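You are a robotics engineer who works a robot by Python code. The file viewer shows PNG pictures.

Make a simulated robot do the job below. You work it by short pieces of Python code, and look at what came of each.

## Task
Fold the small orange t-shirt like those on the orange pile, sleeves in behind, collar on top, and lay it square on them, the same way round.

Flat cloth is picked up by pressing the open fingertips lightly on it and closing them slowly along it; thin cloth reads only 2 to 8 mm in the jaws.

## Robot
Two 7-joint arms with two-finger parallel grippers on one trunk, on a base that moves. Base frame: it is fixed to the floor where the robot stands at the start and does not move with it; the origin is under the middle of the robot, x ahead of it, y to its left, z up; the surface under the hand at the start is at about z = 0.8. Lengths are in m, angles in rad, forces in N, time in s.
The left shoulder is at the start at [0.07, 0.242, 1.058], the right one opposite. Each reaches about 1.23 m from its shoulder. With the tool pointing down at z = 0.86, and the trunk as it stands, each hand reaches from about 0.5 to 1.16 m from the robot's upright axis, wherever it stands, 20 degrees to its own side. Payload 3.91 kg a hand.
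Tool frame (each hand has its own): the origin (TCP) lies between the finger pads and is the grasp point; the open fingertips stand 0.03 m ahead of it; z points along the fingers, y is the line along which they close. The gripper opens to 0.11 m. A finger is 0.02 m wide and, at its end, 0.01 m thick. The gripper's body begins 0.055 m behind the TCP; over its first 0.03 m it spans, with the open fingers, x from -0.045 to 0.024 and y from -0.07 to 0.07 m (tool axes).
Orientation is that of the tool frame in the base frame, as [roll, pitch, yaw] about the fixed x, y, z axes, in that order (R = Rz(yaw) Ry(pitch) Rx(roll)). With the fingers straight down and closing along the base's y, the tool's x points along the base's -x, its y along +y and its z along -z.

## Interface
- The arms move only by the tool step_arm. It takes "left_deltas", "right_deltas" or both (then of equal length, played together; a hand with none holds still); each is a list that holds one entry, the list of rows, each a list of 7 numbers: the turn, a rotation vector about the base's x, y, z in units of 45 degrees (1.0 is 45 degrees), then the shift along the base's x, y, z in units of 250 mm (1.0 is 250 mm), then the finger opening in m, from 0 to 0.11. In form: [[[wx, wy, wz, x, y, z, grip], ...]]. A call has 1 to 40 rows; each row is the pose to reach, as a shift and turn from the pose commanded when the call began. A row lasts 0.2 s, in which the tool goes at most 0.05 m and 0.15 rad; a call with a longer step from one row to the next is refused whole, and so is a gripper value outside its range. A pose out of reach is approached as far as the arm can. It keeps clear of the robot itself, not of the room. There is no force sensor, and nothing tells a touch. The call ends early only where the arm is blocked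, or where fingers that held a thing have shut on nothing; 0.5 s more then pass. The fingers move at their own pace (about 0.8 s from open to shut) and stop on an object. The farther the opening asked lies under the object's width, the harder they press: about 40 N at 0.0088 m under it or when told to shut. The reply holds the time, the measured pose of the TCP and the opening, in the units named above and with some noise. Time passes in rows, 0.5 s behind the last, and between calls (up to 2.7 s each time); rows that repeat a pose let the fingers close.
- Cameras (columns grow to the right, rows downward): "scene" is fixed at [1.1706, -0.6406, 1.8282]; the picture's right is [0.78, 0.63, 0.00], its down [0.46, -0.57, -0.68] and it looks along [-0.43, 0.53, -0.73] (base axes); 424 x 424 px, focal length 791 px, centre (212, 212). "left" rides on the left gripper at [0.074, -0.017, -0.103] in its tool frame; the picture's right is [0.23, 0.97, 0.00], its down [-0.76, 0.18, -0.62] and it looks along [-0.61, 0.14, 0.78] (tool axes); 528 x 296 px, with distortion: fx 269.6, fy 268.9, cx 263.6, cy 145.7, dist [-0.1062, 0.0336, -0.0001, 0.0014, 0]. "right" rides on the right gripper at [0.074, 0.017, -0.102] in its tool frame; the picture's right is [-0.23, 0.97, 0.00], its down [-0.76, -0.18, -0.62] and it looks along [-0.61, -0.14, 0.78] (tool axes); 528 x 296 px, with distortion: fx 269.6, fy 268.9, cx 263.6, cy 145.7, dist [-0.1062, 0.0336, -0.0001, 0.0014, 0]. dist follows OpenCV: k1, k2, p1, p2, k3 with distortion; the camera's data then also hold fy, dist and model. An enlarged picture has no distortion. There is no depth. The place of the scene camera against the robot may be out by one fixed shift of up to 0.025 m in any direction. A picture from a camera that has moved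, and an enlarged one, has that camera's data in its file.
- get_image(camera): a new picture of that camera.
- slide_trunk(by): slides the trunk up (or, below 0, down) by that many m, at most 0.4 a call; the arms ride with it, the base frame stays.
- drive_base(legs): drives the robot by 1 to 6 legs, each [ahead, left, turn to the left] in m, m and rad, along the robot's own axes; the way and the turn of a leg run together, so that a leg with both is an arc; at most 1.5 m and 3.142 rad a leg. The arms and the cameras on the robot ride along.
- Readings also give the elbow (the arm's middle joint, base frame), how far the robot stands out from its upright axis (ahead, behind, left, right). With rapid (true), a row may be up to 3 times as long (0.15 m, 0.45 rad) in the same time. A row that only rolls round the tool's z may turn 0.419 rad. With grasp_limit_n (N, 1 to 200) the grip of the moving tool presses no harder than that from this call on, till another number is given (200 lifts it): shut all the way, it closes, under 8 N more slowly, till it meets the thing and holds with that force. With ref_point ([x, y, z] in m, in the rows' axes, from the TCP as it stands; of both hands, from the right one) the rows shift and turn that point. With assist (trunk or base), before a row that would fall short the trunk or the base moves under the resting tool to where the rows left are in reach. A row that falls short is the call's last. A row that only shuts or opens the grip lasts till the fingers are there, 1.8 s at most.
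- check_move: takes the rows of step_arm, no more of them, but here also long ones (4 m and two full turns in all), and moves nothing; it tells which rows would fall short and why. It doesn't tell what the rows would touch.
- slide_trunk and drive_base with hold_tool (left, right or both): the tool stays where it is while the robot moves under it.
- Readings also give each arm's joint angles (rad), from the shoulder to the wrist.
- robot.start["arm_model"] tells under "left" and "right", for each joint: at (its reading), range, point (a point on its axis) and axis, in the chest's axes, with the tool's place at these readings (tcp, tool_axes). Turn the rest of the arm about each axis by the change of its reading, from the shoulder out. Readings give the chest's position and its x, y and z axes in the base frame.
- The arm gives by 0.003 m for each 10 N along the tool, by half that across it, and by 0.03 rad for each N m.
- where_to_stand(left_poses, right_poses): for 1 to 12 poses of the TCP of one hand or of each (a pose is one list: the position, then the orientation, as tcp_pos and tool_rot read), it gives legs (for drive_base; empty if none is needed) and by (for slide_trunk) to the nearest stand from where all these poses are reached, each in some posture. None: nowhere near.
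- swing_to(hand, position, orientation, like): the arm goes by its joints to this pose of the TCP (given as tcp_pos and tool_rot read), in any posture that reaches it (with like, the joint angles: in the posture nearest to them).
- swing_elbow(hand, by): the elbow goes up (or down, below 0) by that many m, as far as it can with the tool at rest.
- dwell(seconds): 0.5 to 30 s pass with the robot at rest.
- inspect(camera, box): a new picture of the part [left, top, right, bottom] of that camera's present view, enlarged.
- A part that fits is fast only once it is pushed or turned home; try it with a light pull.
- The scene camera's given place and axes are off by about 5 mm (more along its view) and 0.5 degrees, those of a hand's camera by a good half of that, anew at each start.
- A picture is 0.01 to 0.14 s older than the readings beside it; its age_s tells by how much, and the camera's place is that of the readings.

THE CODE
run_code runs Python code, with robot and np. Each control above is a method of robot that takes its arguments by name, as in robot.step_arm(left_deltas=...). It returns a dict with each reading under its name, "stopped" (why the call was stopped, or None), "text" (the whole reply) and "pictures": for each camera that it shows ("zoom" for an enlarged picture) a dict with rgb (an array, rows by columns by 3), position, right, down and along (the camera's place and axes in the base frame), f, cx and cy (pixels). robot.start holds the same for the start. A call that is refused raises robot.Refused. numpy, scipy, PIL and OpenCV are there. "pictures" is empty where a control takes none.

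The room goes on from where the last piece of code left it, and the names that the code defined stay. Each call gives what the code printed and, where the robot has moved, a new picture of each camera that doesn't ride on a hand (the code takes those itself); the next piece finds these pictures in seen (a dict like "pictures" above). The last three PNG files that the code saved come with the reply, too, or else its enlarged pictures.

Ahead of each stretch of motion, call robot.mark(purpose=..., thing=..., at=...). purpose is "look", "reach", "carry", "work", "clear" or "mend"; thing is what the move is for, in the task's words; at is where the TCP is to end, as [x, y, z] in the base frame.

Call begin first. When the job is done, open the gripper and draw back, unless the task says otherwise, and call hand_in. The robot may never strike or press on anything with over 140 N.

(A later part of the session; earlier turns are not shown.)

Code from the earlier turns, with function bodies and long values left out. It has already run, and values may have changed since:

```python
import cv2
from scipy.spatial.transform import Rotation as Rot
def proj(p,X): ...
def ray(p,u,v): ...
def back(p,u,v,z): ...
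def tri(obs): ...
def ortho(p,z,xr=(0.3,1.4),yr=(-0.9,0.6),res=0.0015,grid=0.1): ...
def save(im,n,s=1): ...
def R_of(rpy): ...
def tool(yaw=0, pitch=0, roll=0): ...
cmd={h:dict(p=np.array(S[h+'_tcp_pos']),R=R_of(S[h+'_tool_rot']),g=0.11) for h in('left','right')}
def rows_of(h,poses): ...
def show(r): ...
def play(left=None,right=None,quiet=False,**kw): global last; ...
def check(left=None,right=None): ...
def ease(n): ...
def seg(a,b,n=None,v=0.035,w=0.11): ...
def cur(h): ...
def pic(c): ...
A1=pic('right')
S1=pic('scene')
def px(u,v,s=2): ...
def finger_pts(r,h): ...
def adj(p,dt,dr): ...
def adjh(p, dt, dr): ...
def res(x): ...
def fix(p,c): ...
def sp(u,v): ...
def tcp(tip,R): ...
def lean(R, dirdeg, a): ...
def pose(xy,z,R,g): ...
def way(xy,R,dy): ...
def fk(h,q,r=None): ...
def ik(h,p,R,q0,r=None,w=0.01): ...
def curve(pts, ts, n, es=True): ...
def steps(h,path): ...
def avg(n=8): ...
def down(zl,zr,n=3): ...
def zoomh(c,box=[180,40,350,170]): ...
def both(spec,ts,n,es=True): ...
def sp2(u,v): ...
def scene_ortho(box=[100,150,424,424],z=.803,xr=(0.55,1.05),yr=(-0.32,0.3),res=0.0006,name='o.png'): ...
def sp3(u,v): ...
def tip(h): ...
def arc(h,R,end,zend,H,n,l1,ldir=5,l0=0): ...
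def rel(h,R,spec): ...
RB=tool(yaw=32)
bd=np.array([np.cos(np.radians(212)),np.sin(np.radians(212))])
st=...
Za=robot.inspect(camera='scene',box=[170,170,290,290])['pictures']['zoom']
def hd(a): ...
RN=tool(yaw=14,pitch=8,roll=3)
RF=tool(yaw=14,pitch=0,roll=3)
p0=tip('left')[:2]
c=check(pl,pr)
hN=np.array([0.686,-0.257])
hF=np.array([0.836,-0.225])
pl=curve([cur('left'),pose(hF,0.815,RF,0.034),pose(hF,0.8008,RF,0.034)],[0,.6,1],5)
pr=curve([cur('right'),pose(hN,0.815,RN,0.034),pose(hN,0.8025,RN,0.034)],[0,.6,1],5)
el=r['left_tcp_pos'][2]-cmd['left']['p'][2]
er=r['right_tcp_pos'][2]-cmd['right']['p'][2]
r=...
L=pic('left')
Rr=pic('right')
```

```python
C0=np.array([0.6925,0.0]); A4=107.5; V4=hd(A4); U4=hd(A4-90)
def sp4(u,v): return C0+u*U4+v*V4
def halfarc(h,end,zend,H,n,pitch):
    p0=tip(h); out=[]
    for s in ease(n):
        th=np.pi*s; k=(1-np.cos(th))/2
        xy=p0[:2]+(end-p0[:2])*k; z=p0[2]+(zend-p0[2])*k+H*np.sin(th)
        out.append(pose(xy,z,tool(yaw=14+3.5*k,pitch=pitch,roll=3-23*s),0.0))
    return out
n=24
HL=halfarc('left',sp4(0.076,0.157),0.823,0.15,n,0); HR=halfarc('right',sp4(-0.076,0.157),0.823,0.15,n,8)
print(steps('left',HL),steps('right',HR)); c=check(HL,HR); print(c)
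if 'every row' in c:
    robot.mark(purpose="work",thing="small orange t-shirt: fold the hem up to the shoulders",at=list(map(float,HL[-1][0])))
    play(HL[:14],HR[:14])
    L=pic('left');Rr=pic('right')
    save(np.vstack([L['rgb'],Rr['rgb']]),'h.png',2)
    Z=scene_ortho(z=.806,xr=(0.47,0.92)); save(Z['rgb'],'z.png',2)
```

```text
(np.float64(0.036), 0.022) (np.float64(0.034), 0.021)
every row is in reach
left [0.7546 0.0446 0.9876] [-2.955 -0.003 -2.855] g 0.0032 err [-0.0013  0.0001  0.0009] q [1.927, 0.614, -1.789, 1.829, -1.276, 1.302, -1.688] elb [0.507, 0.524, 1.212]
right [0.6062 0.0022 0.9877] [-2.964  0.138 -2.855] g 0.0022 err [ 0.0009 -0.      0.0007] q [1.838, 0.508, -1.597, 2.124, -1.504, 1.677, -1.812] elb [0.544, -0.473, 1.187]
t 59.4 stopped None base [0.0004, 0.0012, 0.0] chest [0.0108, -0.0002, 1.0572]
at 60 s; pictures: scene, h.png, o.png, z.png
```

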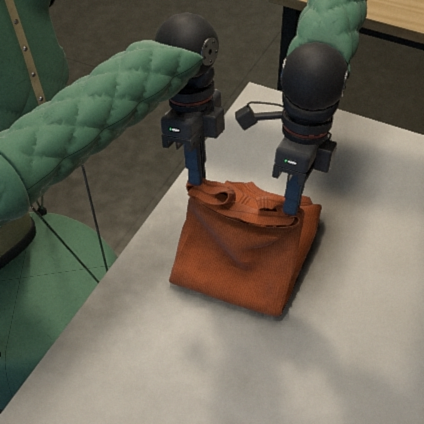

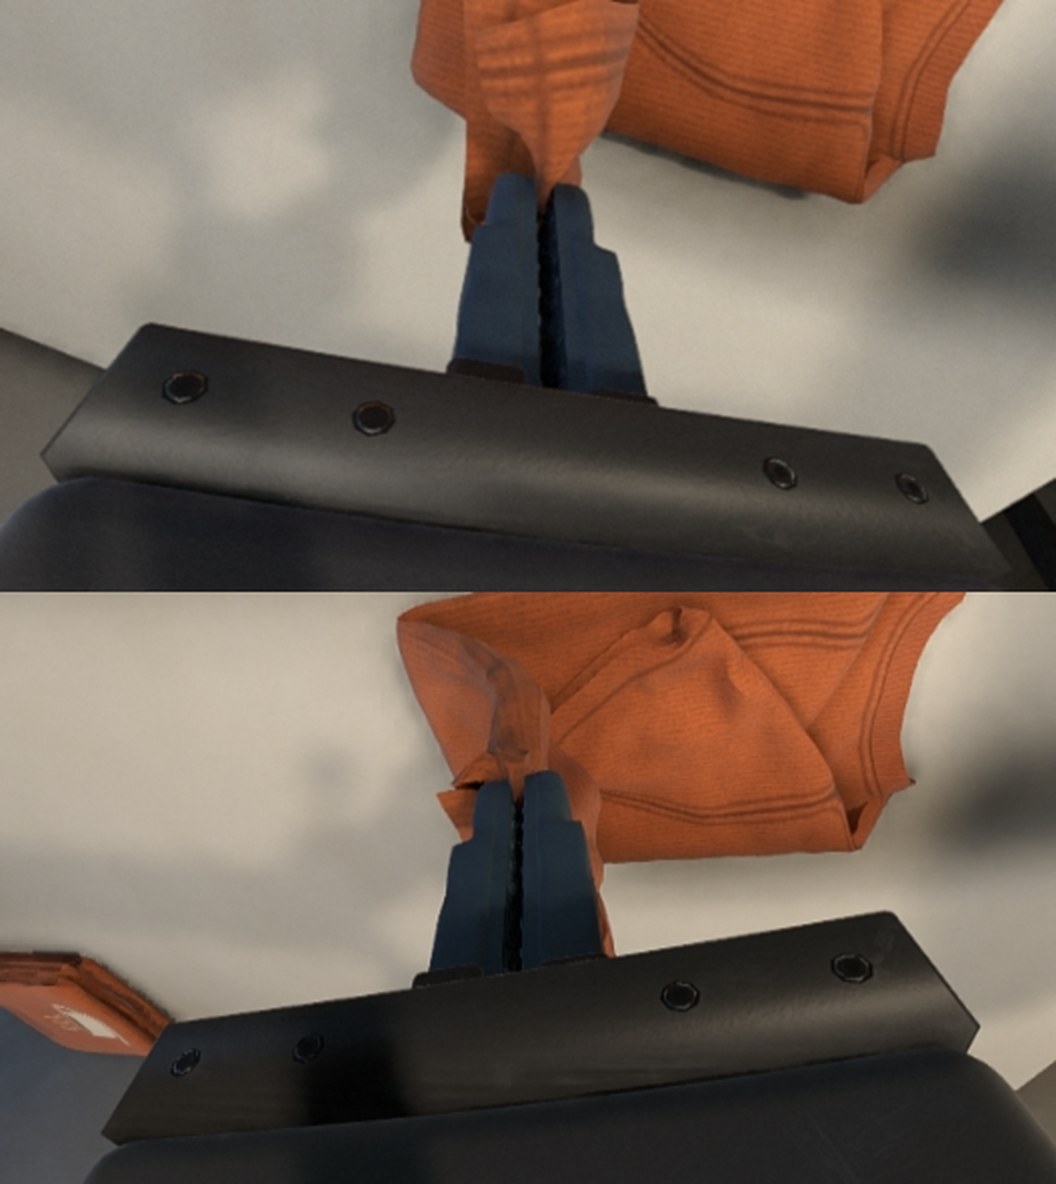

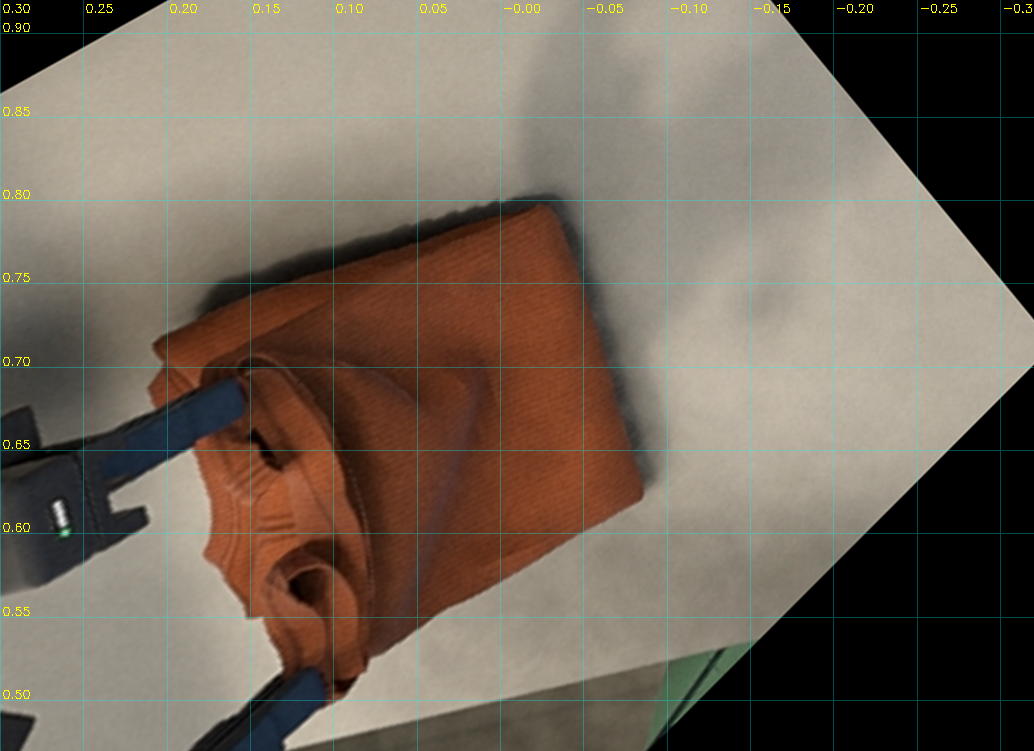

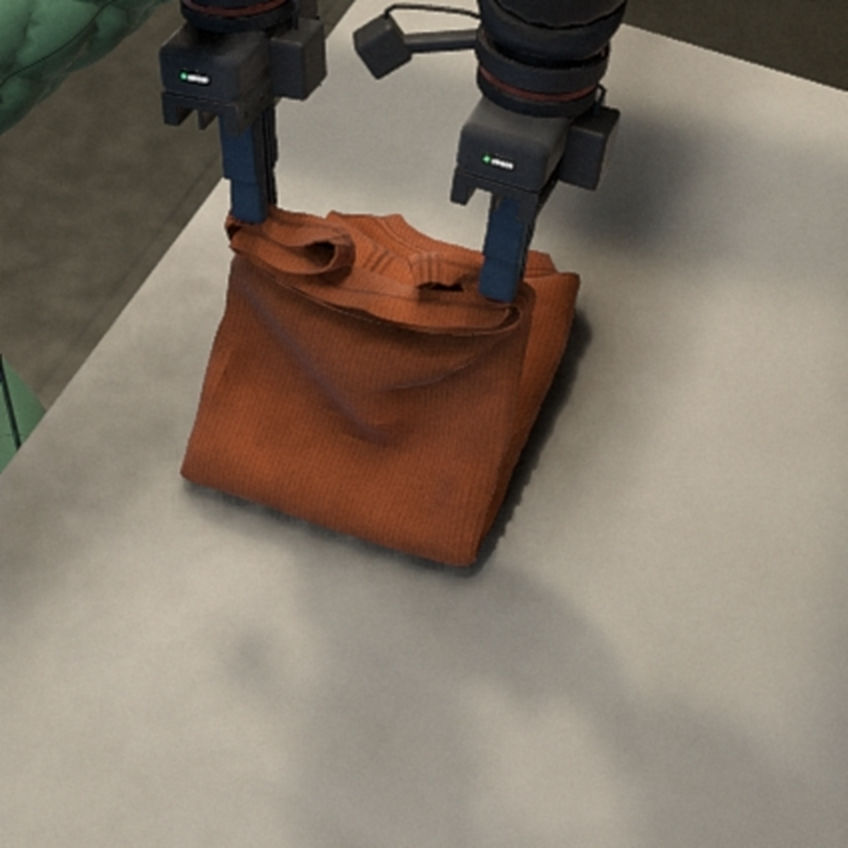

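```python
def uv4(X): d=np.array(X[:2])-C0; return np.round([d@U4,d@V4],4)
Lf=fix(L,'left');Rf=fix(Rr,'right');Zs_=fix(Z,'scene')
X,e=tri([(Lf,*px(862,203)),(Rf,*px(858,850-592)),(Zs_,*px(579,275))]); print('far corner',X.round(4),uv4(X),e)
X,e=tri([(Lf,*px(936,155)),(Rf,*px(914,783-592)),(Zs_,*px(548,254))]); print('far collar tip',X.round(4),uv4(X),e)
X,e=tri([(Lf,*px(415,80)),(Zs_,*px(474,563))]); print('far fold corner',X.round(4),uv4(X),e)
X,e=tri([(Rf,*px(398,622-592)),(Zs_,*px(183,473))]); print('near fold corner',X.round(4),uv4(X),e)
for n_,p in(('near corner',(328,213)),('near tip',(400,215))): X=back(Zs_,*px(*p),.808); print(n_,X.round(4),uv4(X))
xr=(0.5,0.85);yr=(-0.1,0.28)
save(np.hstack([ortho(Lf,.808,xr,yr,0.0007,0.05),ortho(Rf,.808,xr,yr,0.0007,0.05)]),'o1.png')
```

```text
far corner [0.7252 0.1865 0.8288] [0.0873 0.168 ] [array([-0.6, -0.3]), array([1.8, 1.1]), array([-0.9,  1.1])]
far collar tip [0.6884 0.2085 0.8065] [0.0588 0.2001] [array([-0.3, -0.9]), array([2.1, 1.4]), array([-0.6,  1.3])]
far fold corner [ 0.8025 -0.0336  0.8182] [ 0.0948 -0.0652] [array([0.2, 0.9]), array([-0.9,  0.1])]
near fold corner [ 0.625  -0.0876  0.8119] [-0.0907 -0.0632] [array([0.6, 0.6]), array([-0.6,  0.1])]
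near corner [0.5503 0.1465 0.808 ] [-0.0915  0.1825]
near tip [0.5894 0.1762 0.808 ] [-0.0453  0.1991]
at 60 s; pictures: o1.png
```

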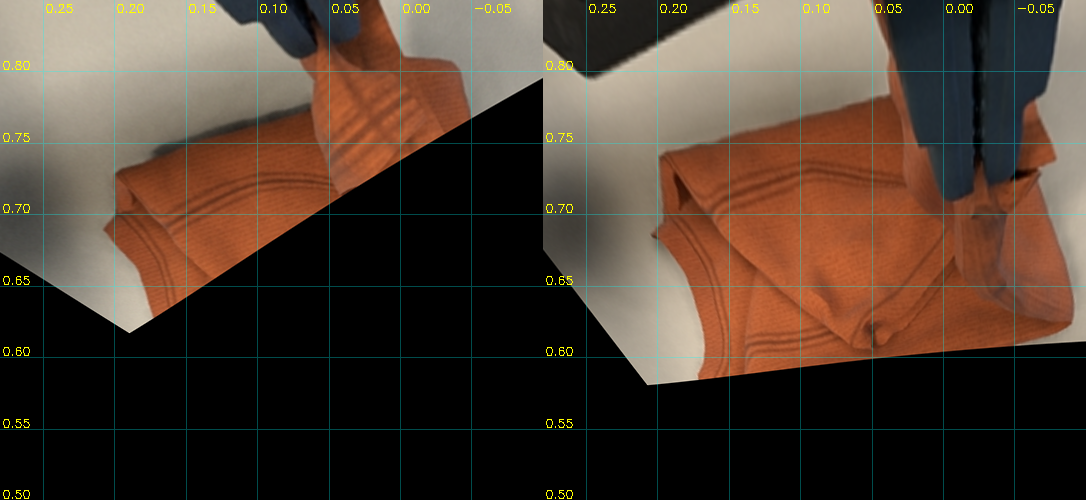

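```python
def adjust(path,du,dv,dz):
    n=len(path); return [(p+np.r_[du*U4+dv*V4,dz]*(i+1)/n,R,g) for i,(p,R,g) in enumerate(path)]
pl=adjust(HL[14:],0.005,-0.005,0.002); pr=adjust(HR[14:],-0.001,-0.005,0.0)
robot.mark(purpose="work",thing="small orange t-shirt: fold the hem up to the shoulders",at=list(map(float,pl[-1][0])))
play(pl,pr)
L=pic('left');Rr=pic('right')
save(np.vstack([L['rgb'],Rr['rgb']]),'h.png',2)
Z=scene_ortho(box=[150,130,350,330],z=.815,xr=(0.47,0.87),yr=(-0.15,0.3),res=0.0005); save(Z['rgb'],'z.png',2)
```

```text
left [0.7201 0.1789 0.8548] [-2.789  0.003 -2.833] g 0.0032 err [-0.0009 -0.0002  0.0016] q [1.777, 0.923, -1.857, 2.012, -1.447, 1.061, -1.787] elb [0.42, 0.652, 1.119]
right [0.5669 0.1313 0.851 ] [-2.796  0.141 -2.831] g 0.0022 err [0.0004 0.0009 0.0001] q [1.744, 0.171, -1.77, 2.028, -1.651, 1.686, -1.587] elb [0.602, -0.299, 1.143]
t 63.0 stopped None base [0.0004, 0.0012, 0.0] chest [0.0102, 0.0032, 1.0565]
at 63 s; pictures: scene, h.png, o.png, z.png
```

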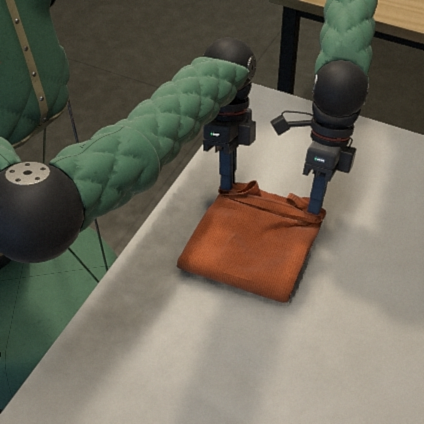

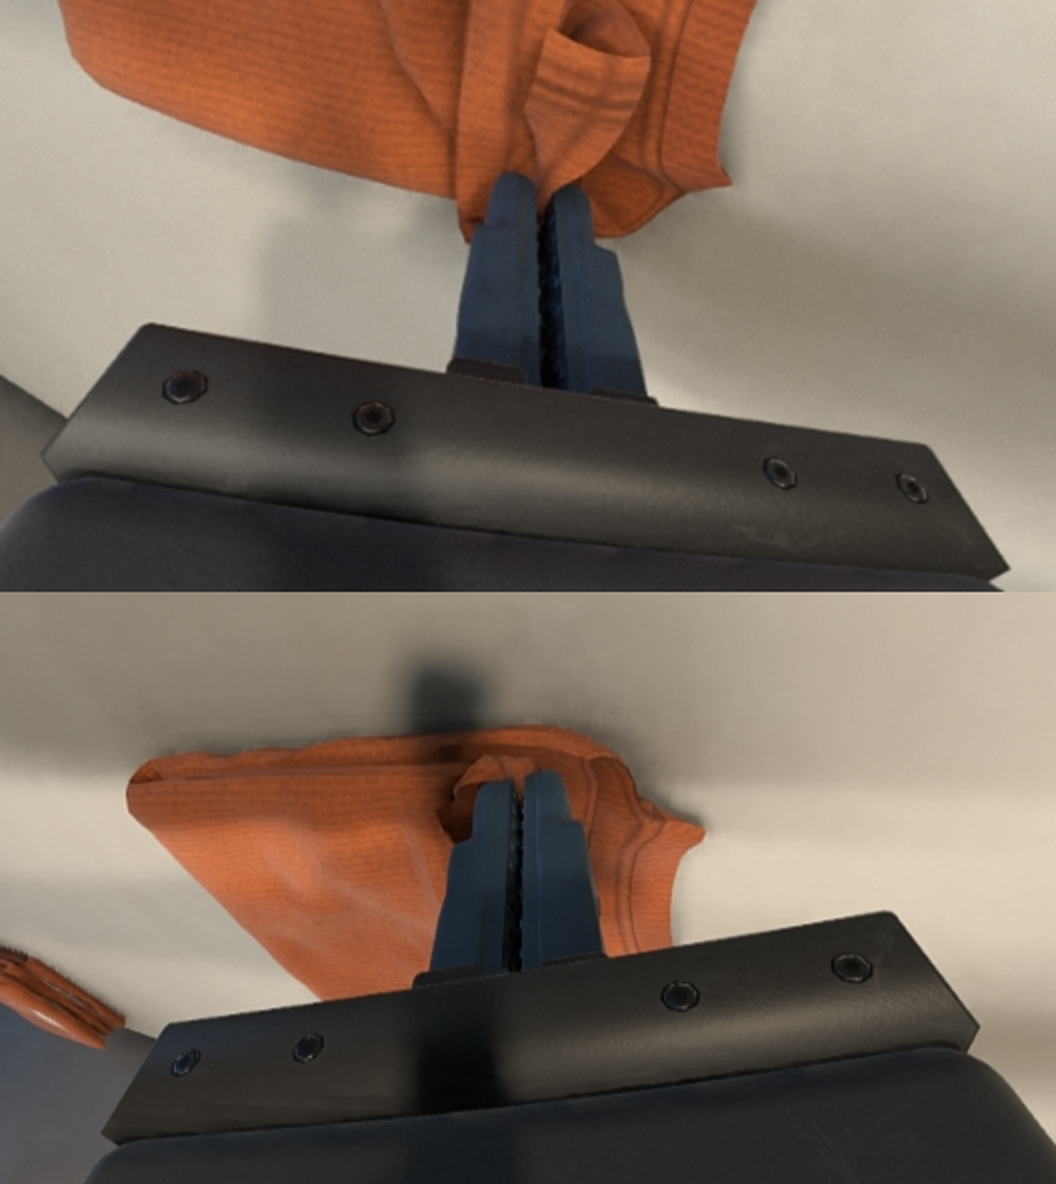

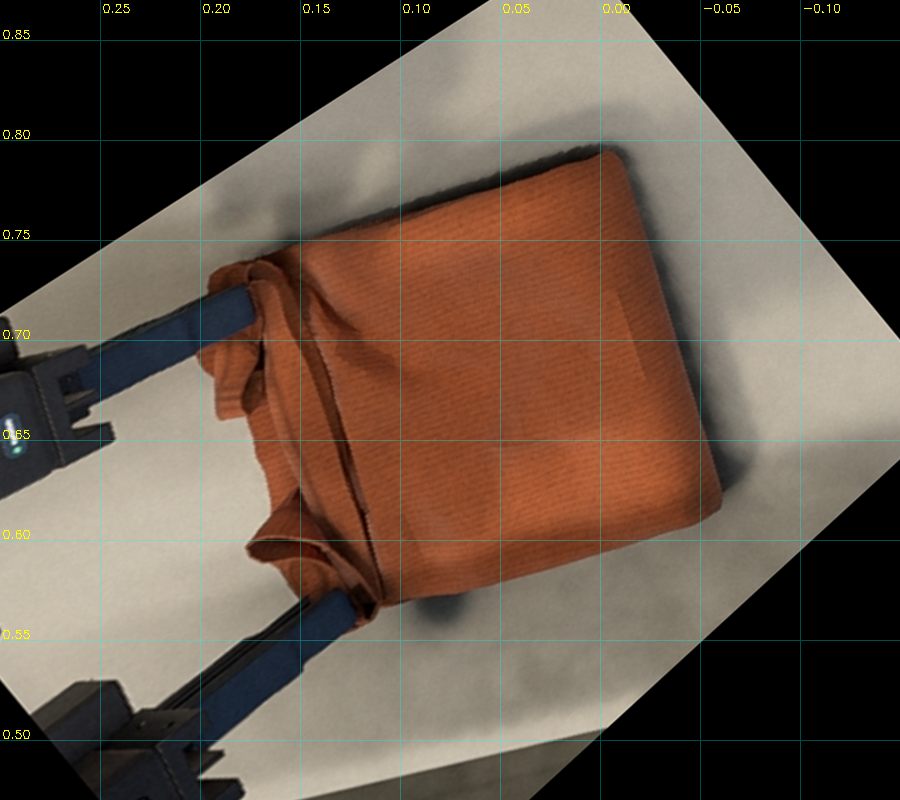

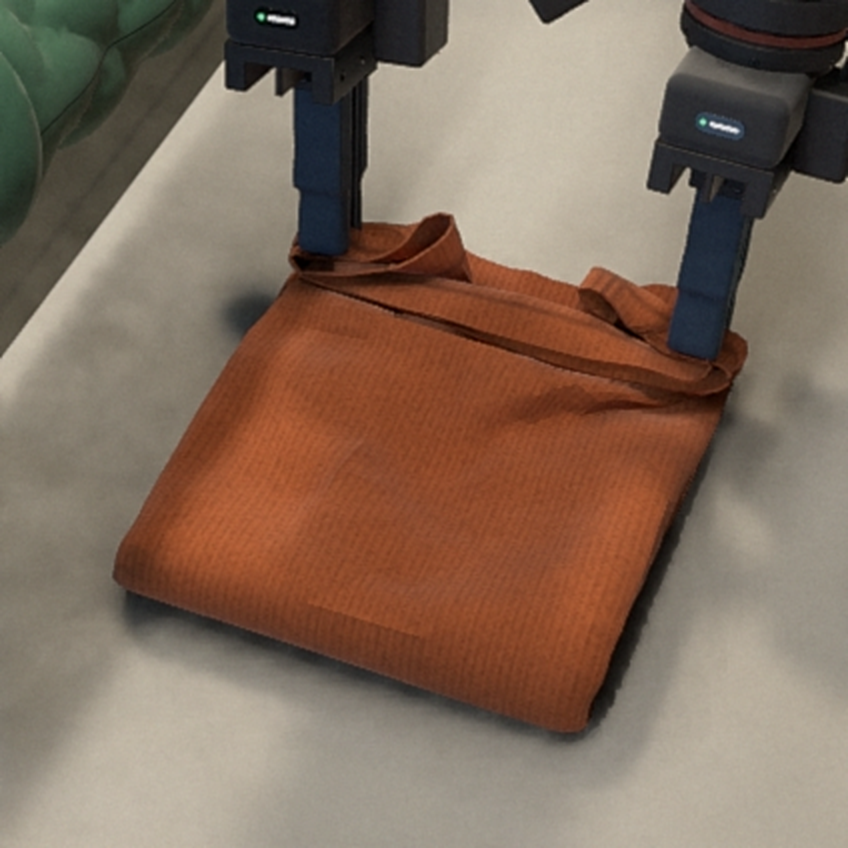

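```python
def sweep(h,pitch,spec,ts,n):
    p0=tip(h)[:2]
    return curve([cur(h)]+[pose(p0+dv*V4,z,tool(yaw=17.5,pitch=pitch,roll=ro),g) for dv,z,ro,g in spec],ts,n,es=False)
def opn(h,pitch,z):
    p0=tip(h)[:2]
    a=[pose(p0+dv*V4,z+dz,tool(yaw=17.5,pitch=pitch,roll=ro),g) for dv,dz,ro,g in[(0,0.002,-14,0.016),(0.001,0.002,-7,0.028),(0.002,0.001,0,0.034),(0.004,0,3,0.034)]]
    return a+seg(a[-1],pose(p0+0.055*V4,z-0.002,tool(yaw=17.5,pitch=pitch,roll=3),0.034),7)
pl=opn('left',0,0.8245); pr=opn('right',8,0.8255)
print(steps('left',pl),steps('right',pr)); c=check(pl,pr); print(c)
if 'every row' in c:
    robot.mark(purpose="work",thing="small orange t-shirt: let go of the hem and stroke its edge flat",at=list(map(float,pl[-1][0])))
    play(pl,pr)
    L=pic('left');Rr=pic('right')
    save(np.vstack([L['rgb'],Rr['rgb']]),'h.png',2)
    Z=scene_ortho(box=[150,130,350,330],z=.815,xr=(0.47,0.87),yr=(-0.15,0.3),res=0.0005); save(Z['rgb'],'z.png',2)
```

```text
(np.float64(0.009), 0.122) (np.float64(0.009), 0.122)
every row is in reach
left [0.7072 0.2204 0.8535] [ 3.091e+00 -2.000e-03 -2.836e+00] g 0.0344 err [-0.0008  0.0001  0.001 ] q [1.876, 0.843, -1.965, 1.986, -1.466, 1.391, -1.744] elb [0.442, 0.623, 1.16]
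right [0.5536 0.1717 0.8532] [ 3.086  0.141 -2.84 ] g 0.0338 err [0.0003 0.0002 0.    ] q [1.627, 0.251, -1.642, 2.065, -1.7, 1.429, -1.623] elb [0.602, -0.342, 1.085]
t 66.2 stopped None base [0.0004, 0.0012, 0.0] chest [0.0105, 0.0026, 1.0571]
at 66 s; pictures: scene, h.png, o.png, z.png
```

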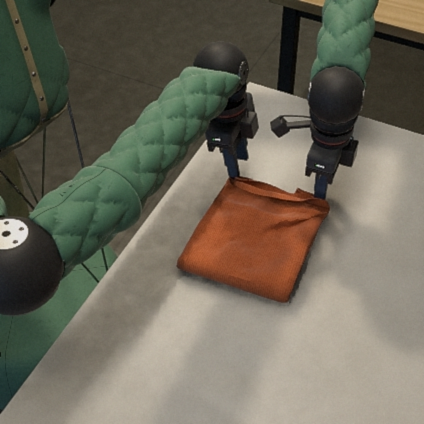

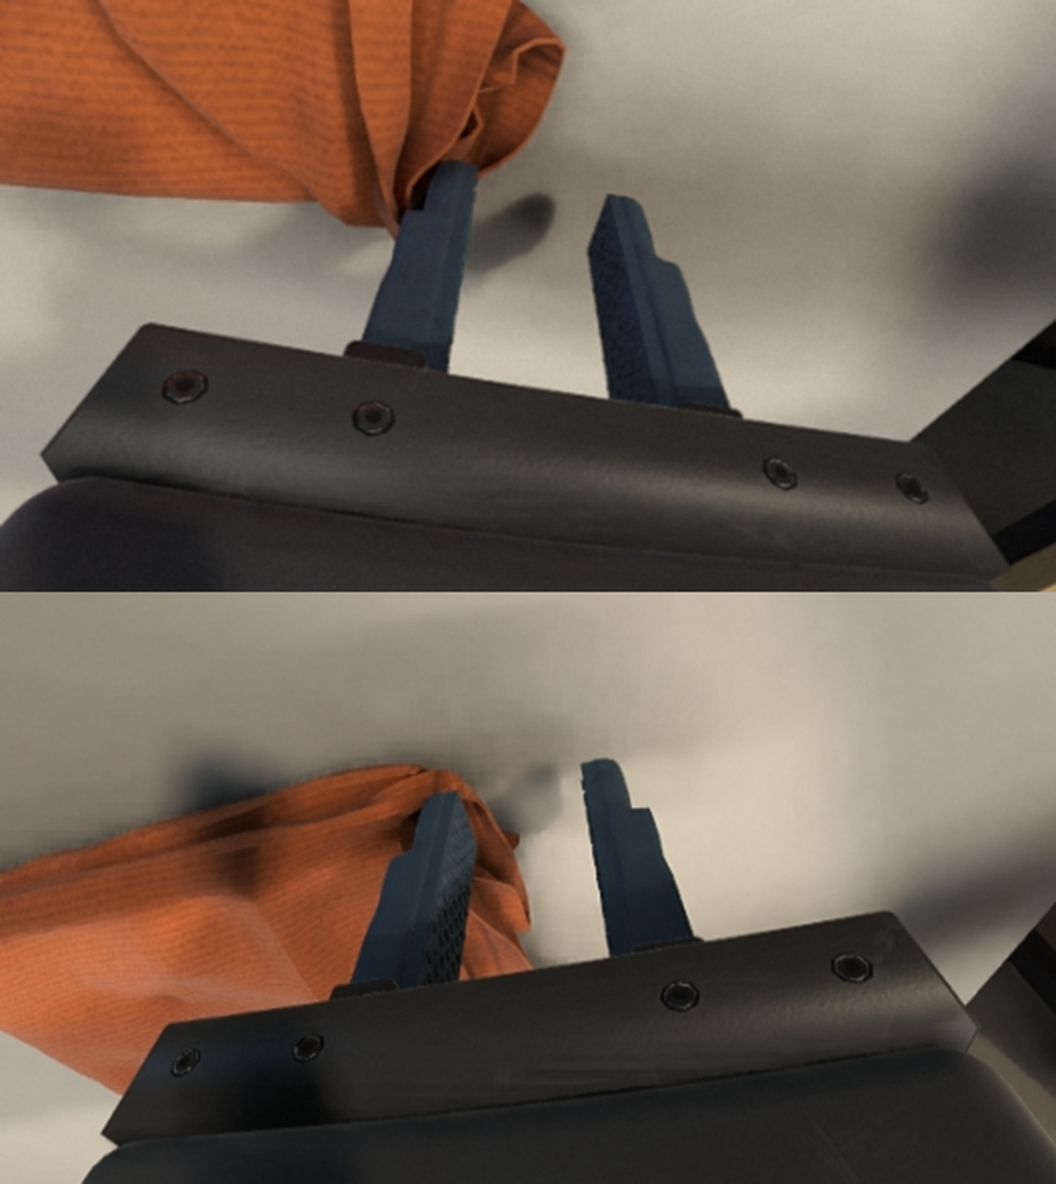

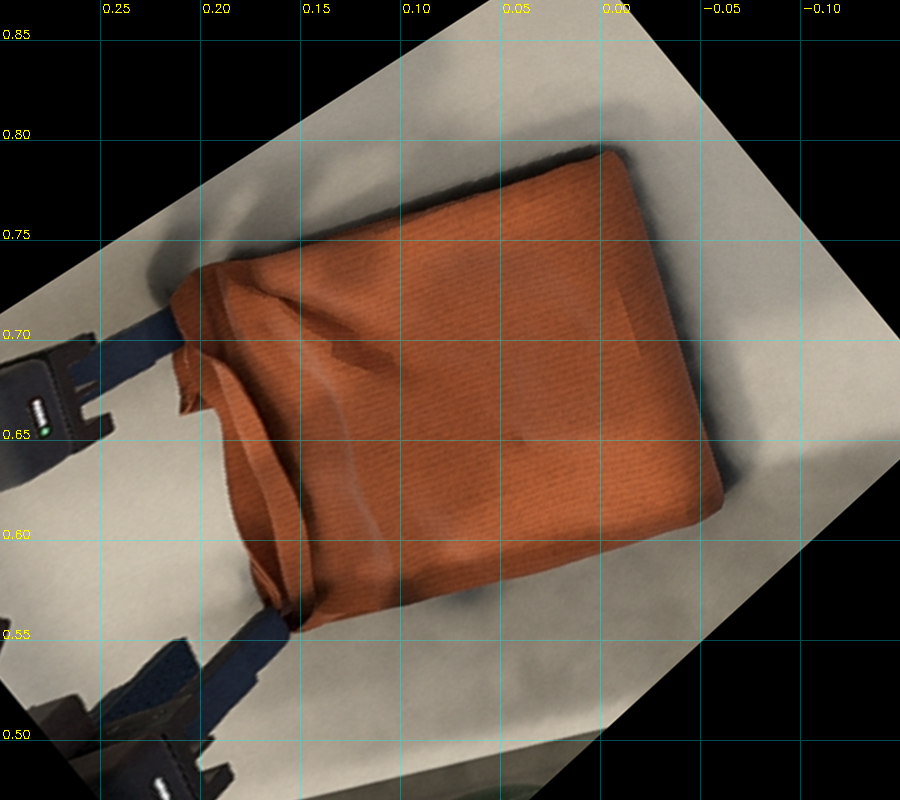

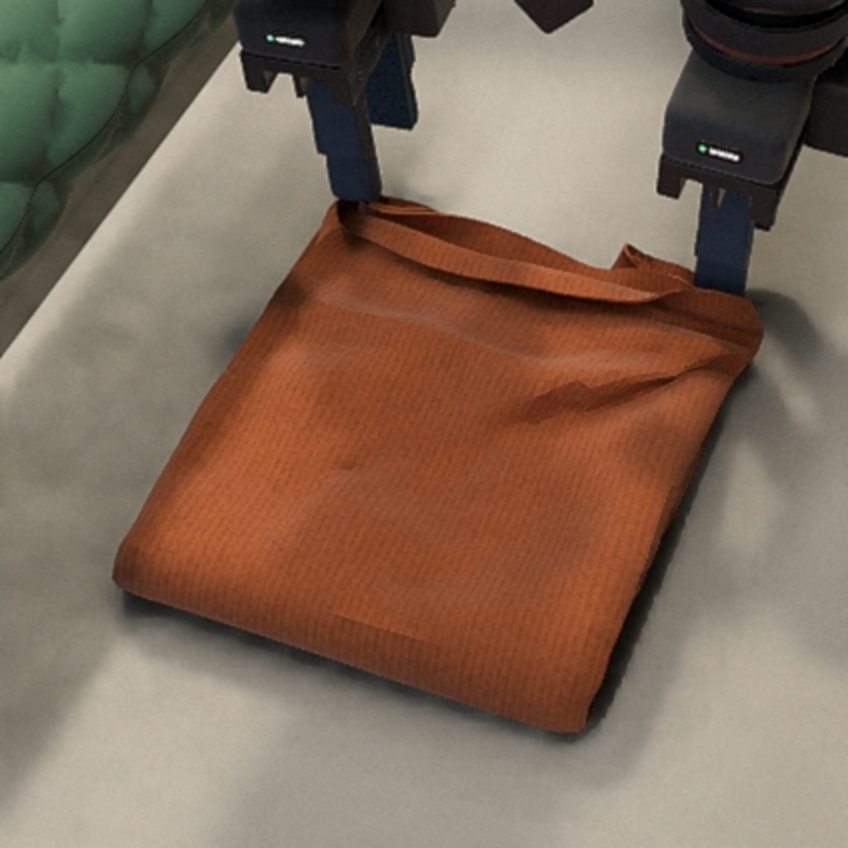

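```python
Sc=fix(S1,'scene'); g=cv2.cvtColor(S1['rgb'],cv2.COLOR_RGB2GRAY).astype(float)
pts=[]
for v in range(95,400,6):
    u0=int(round(np.interp(v,[82,414],[249,0]))); us=np.arange(max(u0-8,0),u0+9); pr_=g[v,us]
    mid=(pr_[:3].mean()+pr_[-3:].mean())/2; i=np.argmax(pr_>mid)
    if i>0: pts.append(back(Sc,us[i-1]+(mid-pr_[i-1])/(pr_[i]-pr_[i-1]),v,0.799)[:2])
pts=np.array(pts); k=np.polyfit(pts[:,1],pts[:,0],1); TA=np.degrees(np.arctan(-k[0])); Nn=hd(TA); Tt=hd(TA+90); NE=float((pts@Nn).mean())
print('table angle',TA,'near edge n',NE,(pts@Nn).std())
def nt(n,t): return n*Nn+t*Tt
def tont(X): return np.round([X[:2]@Nn,X[:2]@Tt],4)
A1f=fix(A1,'right')
print('far corner',tont(back(A1f,*px(467,348),.799)),'far edge',tont(back(A1f,*px(1000,122),.799)),'right edge',tont(back(A1f,*px(82,5),.799)))
print('wall foot',[tont(back(A1f,*px(u,v),0)) for u,v in((2,410),(150,317),(305,214))])
def fake(n,t,head,dz):
    p=nt(n,t); R=Rot.from_euler('z',TA+head,degrees=True).as_matrix()
    return {'chest axes':R.T,'chest position':np.r_[p,1.057+dz]+R@[0.02,0,-0.006]}
def Rhand(h,yaw,leanA,toe):
    # yaw: heading (table frame) toward which the fingers lean; cameras inward; toe: fingers toward the other hand
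    base=tool(yaw=TA+yaw+(90 if h=='left' else -90),pitch=-toe)
    return lean(base,TA+yaw,leanA)
print(Rhand('right',0,60,25).apply([0,0,1]),Rhand('right',0,60,25).apply([1,0,0]))
def trial(seq,q0):
    q={h:np.array(q0[h]) for h in q0}
    for name,fr,c,yaw,z,la in seq:
        s=name+' '
        for h,sg,toe in(('left',1,0),('right',-1,28)):
            xy=nt(*c)+sg*0.074*hd(TA+yaw+90); p,R,_=pose(xy,z,Rhand(h,yaw,la,toe),0)
            for _ in range(3): q[h],e=ik(h,p,R,q[h],fr)
            el=fk(h,q[h],fr)[2][3]
            s+=f"\n    {h} {q[h].round(2)} e={e:.3f} elbow {tont(el).round(2)} {el[2]:.2f}"
        print(s)
q0={'left':[1.8,.6,-1.9,1.6,-1.5,1.3,-.5],'right':[1.5,.7,-1.6,1.6,-1.6,1.4,-.8]}
f1=fake(-0.32,-0.1,0,0); f2=fake(0.12,-1.1,0,0.1)
trial([('pre',f1,(0.45,-.1),0,0.88,30),('grasp',f1,(0.48,-.1),0,0.80,60),('up',f1,(0.55,-.1),0,0.92,35),('hang',f1,(0.6,-.1),0,1.07,0),('turn',f1,(0.58,-.15),-45,1.07,0),('turn',f1,(0.55,-.2),-90,1.07,0),
 ('over',f2,(1.025,-.8),-90,1.06,0),('mid',f2,(1.025,-.9),-90,.95,-25),('end',f2,(1.025,-1.0),-90,.85,-45)],q0)
```

```text
table angle 13.21997480561644 near edge n 0.4829878098633505 0.0001676764908592743
far corner [ 1.1741 -1.0894] far edge [ 1.1705 -0.4886] right edge [ 0.6808 -1.0936]
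wall foot [array([ 1.2219, -3.7606]), array([ 1.2355, -2.5653]), array([ 1.2281, -1.7503])]
[ 0.66743681  0.59091425 -0.45315389] [-0.56356269  0.79858972  0.21130913]
pre 
    left [ 1.85  0.65 -1.87  2.05 -1.96  1.28 -0.09] e=0.000 elbow [0.2  0.44] 1.17
    right [ 1.42  0.86 -1.41  2.07 -1.91  1.02 -0.43] e=0.000 elbow [ 0.14 -0.73] 1.00
grasp 
    left [ 1.65  0.64 -1.97  2.12 -2.79  1.34  0.25] e=0.000 elbow [0.21 0.44] 1.08
    right [ 1.09  0.87 -1.34  2.12 -2.76  0.81 -0.3 ] e=0.000 elbow [ 0.1  -0.73] 0.89
up 
    left [ 1.75  0.62 -1.72  1.85 -2.02  1.3  -0.25] e=0.000 elbow [0.21 0.43] 1.13
    right [ 1.31  0.75 -1.19  1.86 -1.94  1.09 -0.63] e=0.000 elbow [ 0.17 -0.68] 0.96
hang 
    left [ 1.8   0.4  -1.5   1.24 -1.42  1.79 -0.7 ] e=0.000 elbow [0.26 0.32] 1.17
    right [ 1.53  0.49 -1.08  1.32 -1.39  1.66 -0.7 ] e=0.000 elbow [ 0.25 -0.57] 1.05
turn 
    left [ 1.79  0.25 -1.49  1.06 -1.45  1.8  -1.52] e=0.000 elbow [0.28 0.24] 1.17
    right [ 1.49  0.66 -1.07  1.74 -1.68  1.56  0.25] e=0.000 elbow [ 0.21 -0.65] 1.04
turn 
    left [ 1.78  0.09 -1.47  0.95 -1.46  1.8  -2.25] e=0.000 elbow [0.29 0.15] 1.17
    right [ 1.54  0.62 -1.12  1.91 -1.92  1.82  1.15] e=0.000 elbow [ 0.22 -0.63] 1.06
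over 
    left [ 1.67  0.62 -1.52  1.17 -1.53  1.72 -2.59] e=0.000 elbow [ 0.66 -0.57] 1.21
    right [ 1.52 -0.06 -1.33  1.38 -2.14  1.71  1.33] e=0.000 elbow [ 0.74 -1.28] 1.14
mid 
    left [ 1.64  0.4  -1.72  1.17 -1.78  1.79 -2.41] e=0.000 elbow [ 0.71 -0.68] 1.19
    right [ 1.24  0.25 -1.22  1.7  -2.26  1.35  1.45] e=0.000 elbow [ 0.71 -1.44] 0.99
end 
    left [ 1.55  0.12 -1.9   0.95 -1.92  1.88 -2.34] e=0.000 elbow [ 0.74 -0.83] 1.13
    right [ 0.96  0.5  -1.13  1.82 -2.27  0.93  1.4 ] e=0.000 elbow [ 0.62 -1.57] 0.89
at 66 s; pictures: none, as the robot has not moved
```

```python
pL=tip('left')[:2]; pR=tip('right')[:2]
RL0=tool(yaw=17.5,roll=3); RR0=tool(yaw=17.5,pitch=8,roll=3); RP=tool(yaw=17.5)
el_=[pose(pL+d*V4,z,RL0,0.034) for d,z in((0.008,0.8225),(0.017,0.823),(0.025,0.829))]
er_=[pose(pR+d*V4,z,RR0,0.034) for d,z in((0.008,0.8225),(0.017,0.822),(0.025,0.829))]
PP=sp4(0.06,0.075)
n=21
pl=el_+curve([el_[-1],pose(pL+0.025*V4,0.858,RL0,0.05),pose(sp4(0.074,0.13),0.868,RP,0.10),pose(PP,0.845,RP,0.11),pose(PP,0.8085,RP,0.11)],[0,.15,.5,.78,1],n,es=False)
pr=er_+curve([er_[-1],pose(pR+0.02*V4-0.01*U4,0.865,tool(yaw=16,pitch=8),0.05),pose(nt(0.55,-0.14),0.90,tool(yaw=-15,pitch=2),0.08),pose(nt(0.60,-0.42),0.92,Rhand('right',-13,20,20),0.10)],[0,.12,.48,1],n,es=False)
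print(steps('left',pl),steps('right',pr)); c=check(pl,pr); print(c)
# clearance of the two hands, as spheres
def spheres(p,R,h):
    sy=-1 if h=='left' else 1
    L_=[([0.074,0.017*sy,-0.103],0.022),([0.05,0.01*sy,-0.135],0.02),([-0.03,0,-0.08],0.028),([0,0.04,-0.08],0.036),([0,-0.04,-0.08],0.036),([0,0,-0.135],0.045),([0,0,-0.19],0.058),([0,0,0],0.02)]
    return [(p+R.apply(c_),r_) for c_,r_ in L_]
def gap(pl,pr):
    return round(min(np.linalg.norm(a-b)-ra-rb for (p,R,_),(q,Q,_2) in zip(pl,pr) for a,ra in spheres(p,R,'left') for b,rb in spheres(q,Q,'right')),3)
print('gap now',gap([cur('left')],[cur('right')]),'path',gap(pl,pr))
if 'every row' in c and max(steps('left',pl)[1],steps('right',pr)[1])<0.15 and gap(pl,pr)>0:
    robot.mark(purpose="reach",thing="folded orange t-shirt, to slide it to the table's edge",at=list(map(float,pl[-1][0])))
    play(pl,pr)
    L=pic('left');Rr=pic('right')
    save(np.vstack([L['rgb'],Rr['rgb']]),'h.png',2)
    Z=scene_ortho(box=[150,130,350,330],z=.815,xr=(0.47,0.87),yr=(-0.15,0.3),res=0.0005); save(Z['rgb'],'z.png',2)
```

```text
(np.float64(0.018), 0.007) (np.float64(0.034), 0.121)
every row is in reach
gap now 0.024 path 0.024
left [0.7266 0.0879 0.8409] [-3.142  0.004 -2.836] g 0.11 err [-0.0006 -0.0017  0.0024] q [1.831, 0.625, -1.934, 1.902, -1.445, 1.304, -1.613] elb [0.517, 0.531, 1.162]
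right [ 0.6704 -0.2813  0.9474] [ 2.768 -0.325  1.698] g 0.101 err [-0.0001  0.0007  0.0009] q [1.623, 1.215, -1.491, 2.192, -1.574, 1.178, -0.642] elb [0.292, -0.737, 1.071]
t 72.9 stopped None base [0.0004, 0.0012, 0.0] chest [0.0091, -0.002, 1.0562]
at 73 s; pictures: scene, h.png, o.png, z.png
```

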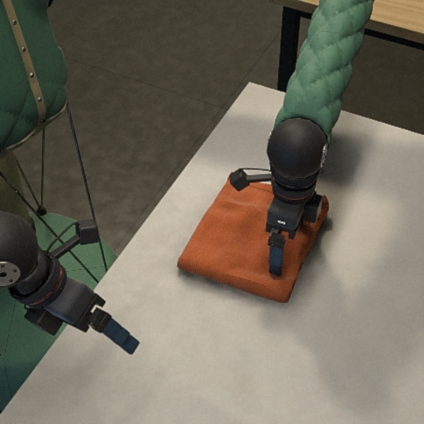

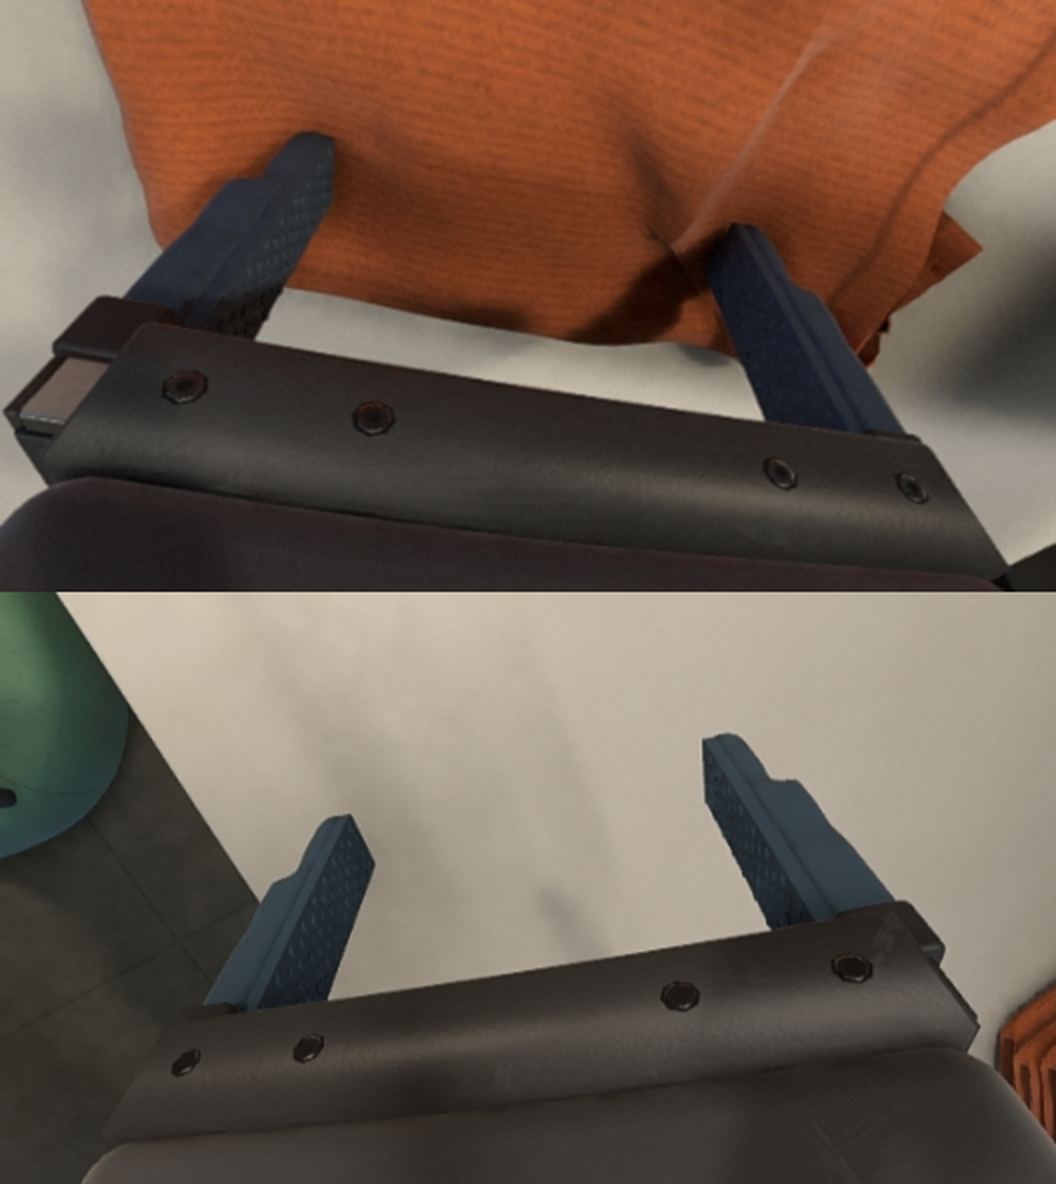

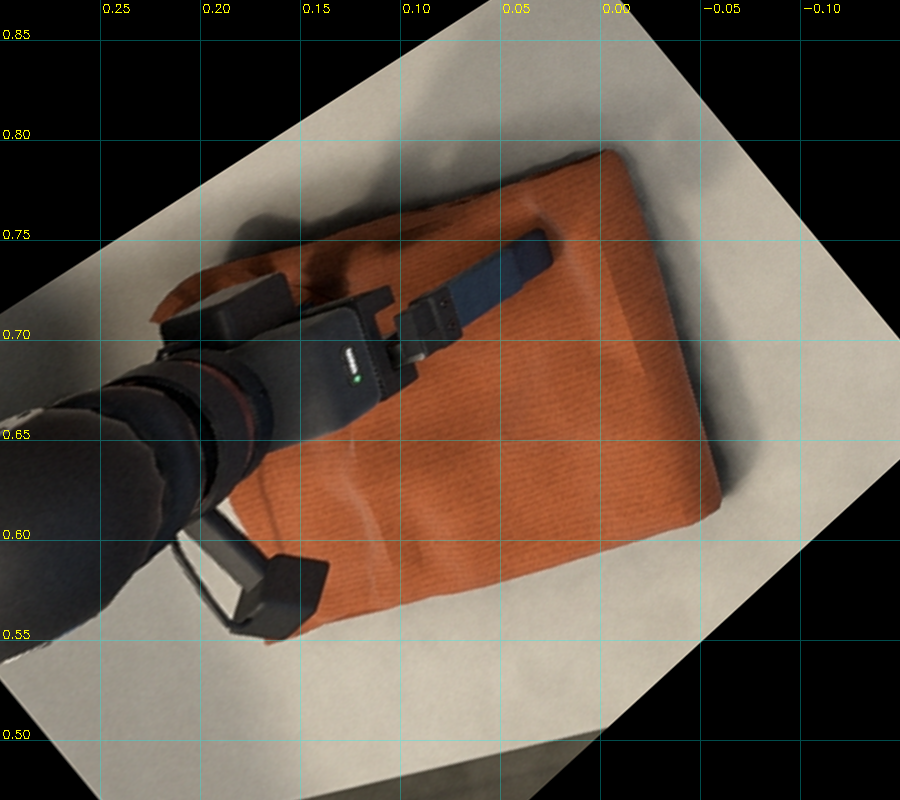

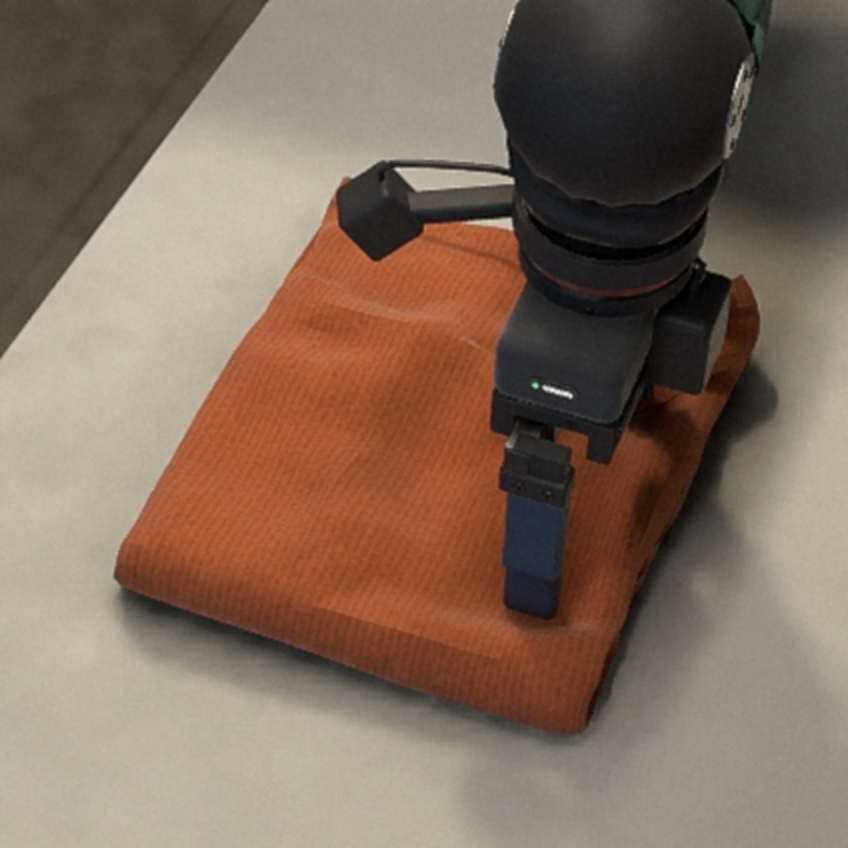

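```python
PE=nt(NE+0.063,-0.07); n=22
SL=[]
for s in ease(n):
    sr=min(1,1.0*s**0.85); st_=s**1.3
    SL.append(pose(PP+(PE-PP)*st_,0.8082,tool(yaw=17.5+(TA+90-17.5)*sr),0.11))
print(steps('left',SL)); c=check(left=SL); print(c)
if 'every row' in c:
    robot.mark(purpose="work",thing="folded orange t-shirt: slide its collar end over the table's edge",at=list(map(float,SL[-1][0])))
    play(left=SL[:10])
    L=pic('left'); save(L['rgb'],'h.png',2)
    Z=scene_ortho(box=[120,130,340,350],z=.815,xr=(0.4,0.85),yr=(-0.15,0.3),res=0.0005); save(Z['rgb'],'z.png',2)
```

```text
(np.float64(0.012), 0.084)
every row is in reach
left [0.6642 0.0768 0.8406] [-3.138e+00 -2.000e-03 -2.091e+00] g 0.11 err [-0.0009 -0.0014  0.0024] q [1.864, 0.639, -1.96, 2.042, -1.459, 1.272, -0.749] elb [0.509, 0.538, 1.176]
right [ 0.6706 -0.2816  0.9467] [ 2.768 -0.326  1.698] g 0.101 err [0.0001 0.0004 0.0002] q [1.621, 1.215, -1.492, 2.19, -1.576, 1.176, -0.642] elb [0.293, -0.737, 1.072]
t 78.4 stopped None base [0.0004, 0.0012, 0.0] chest [0.0088, -0.002, 1.0569]
at 79 s; pictures: scene, h.png, o.png, z.png
```

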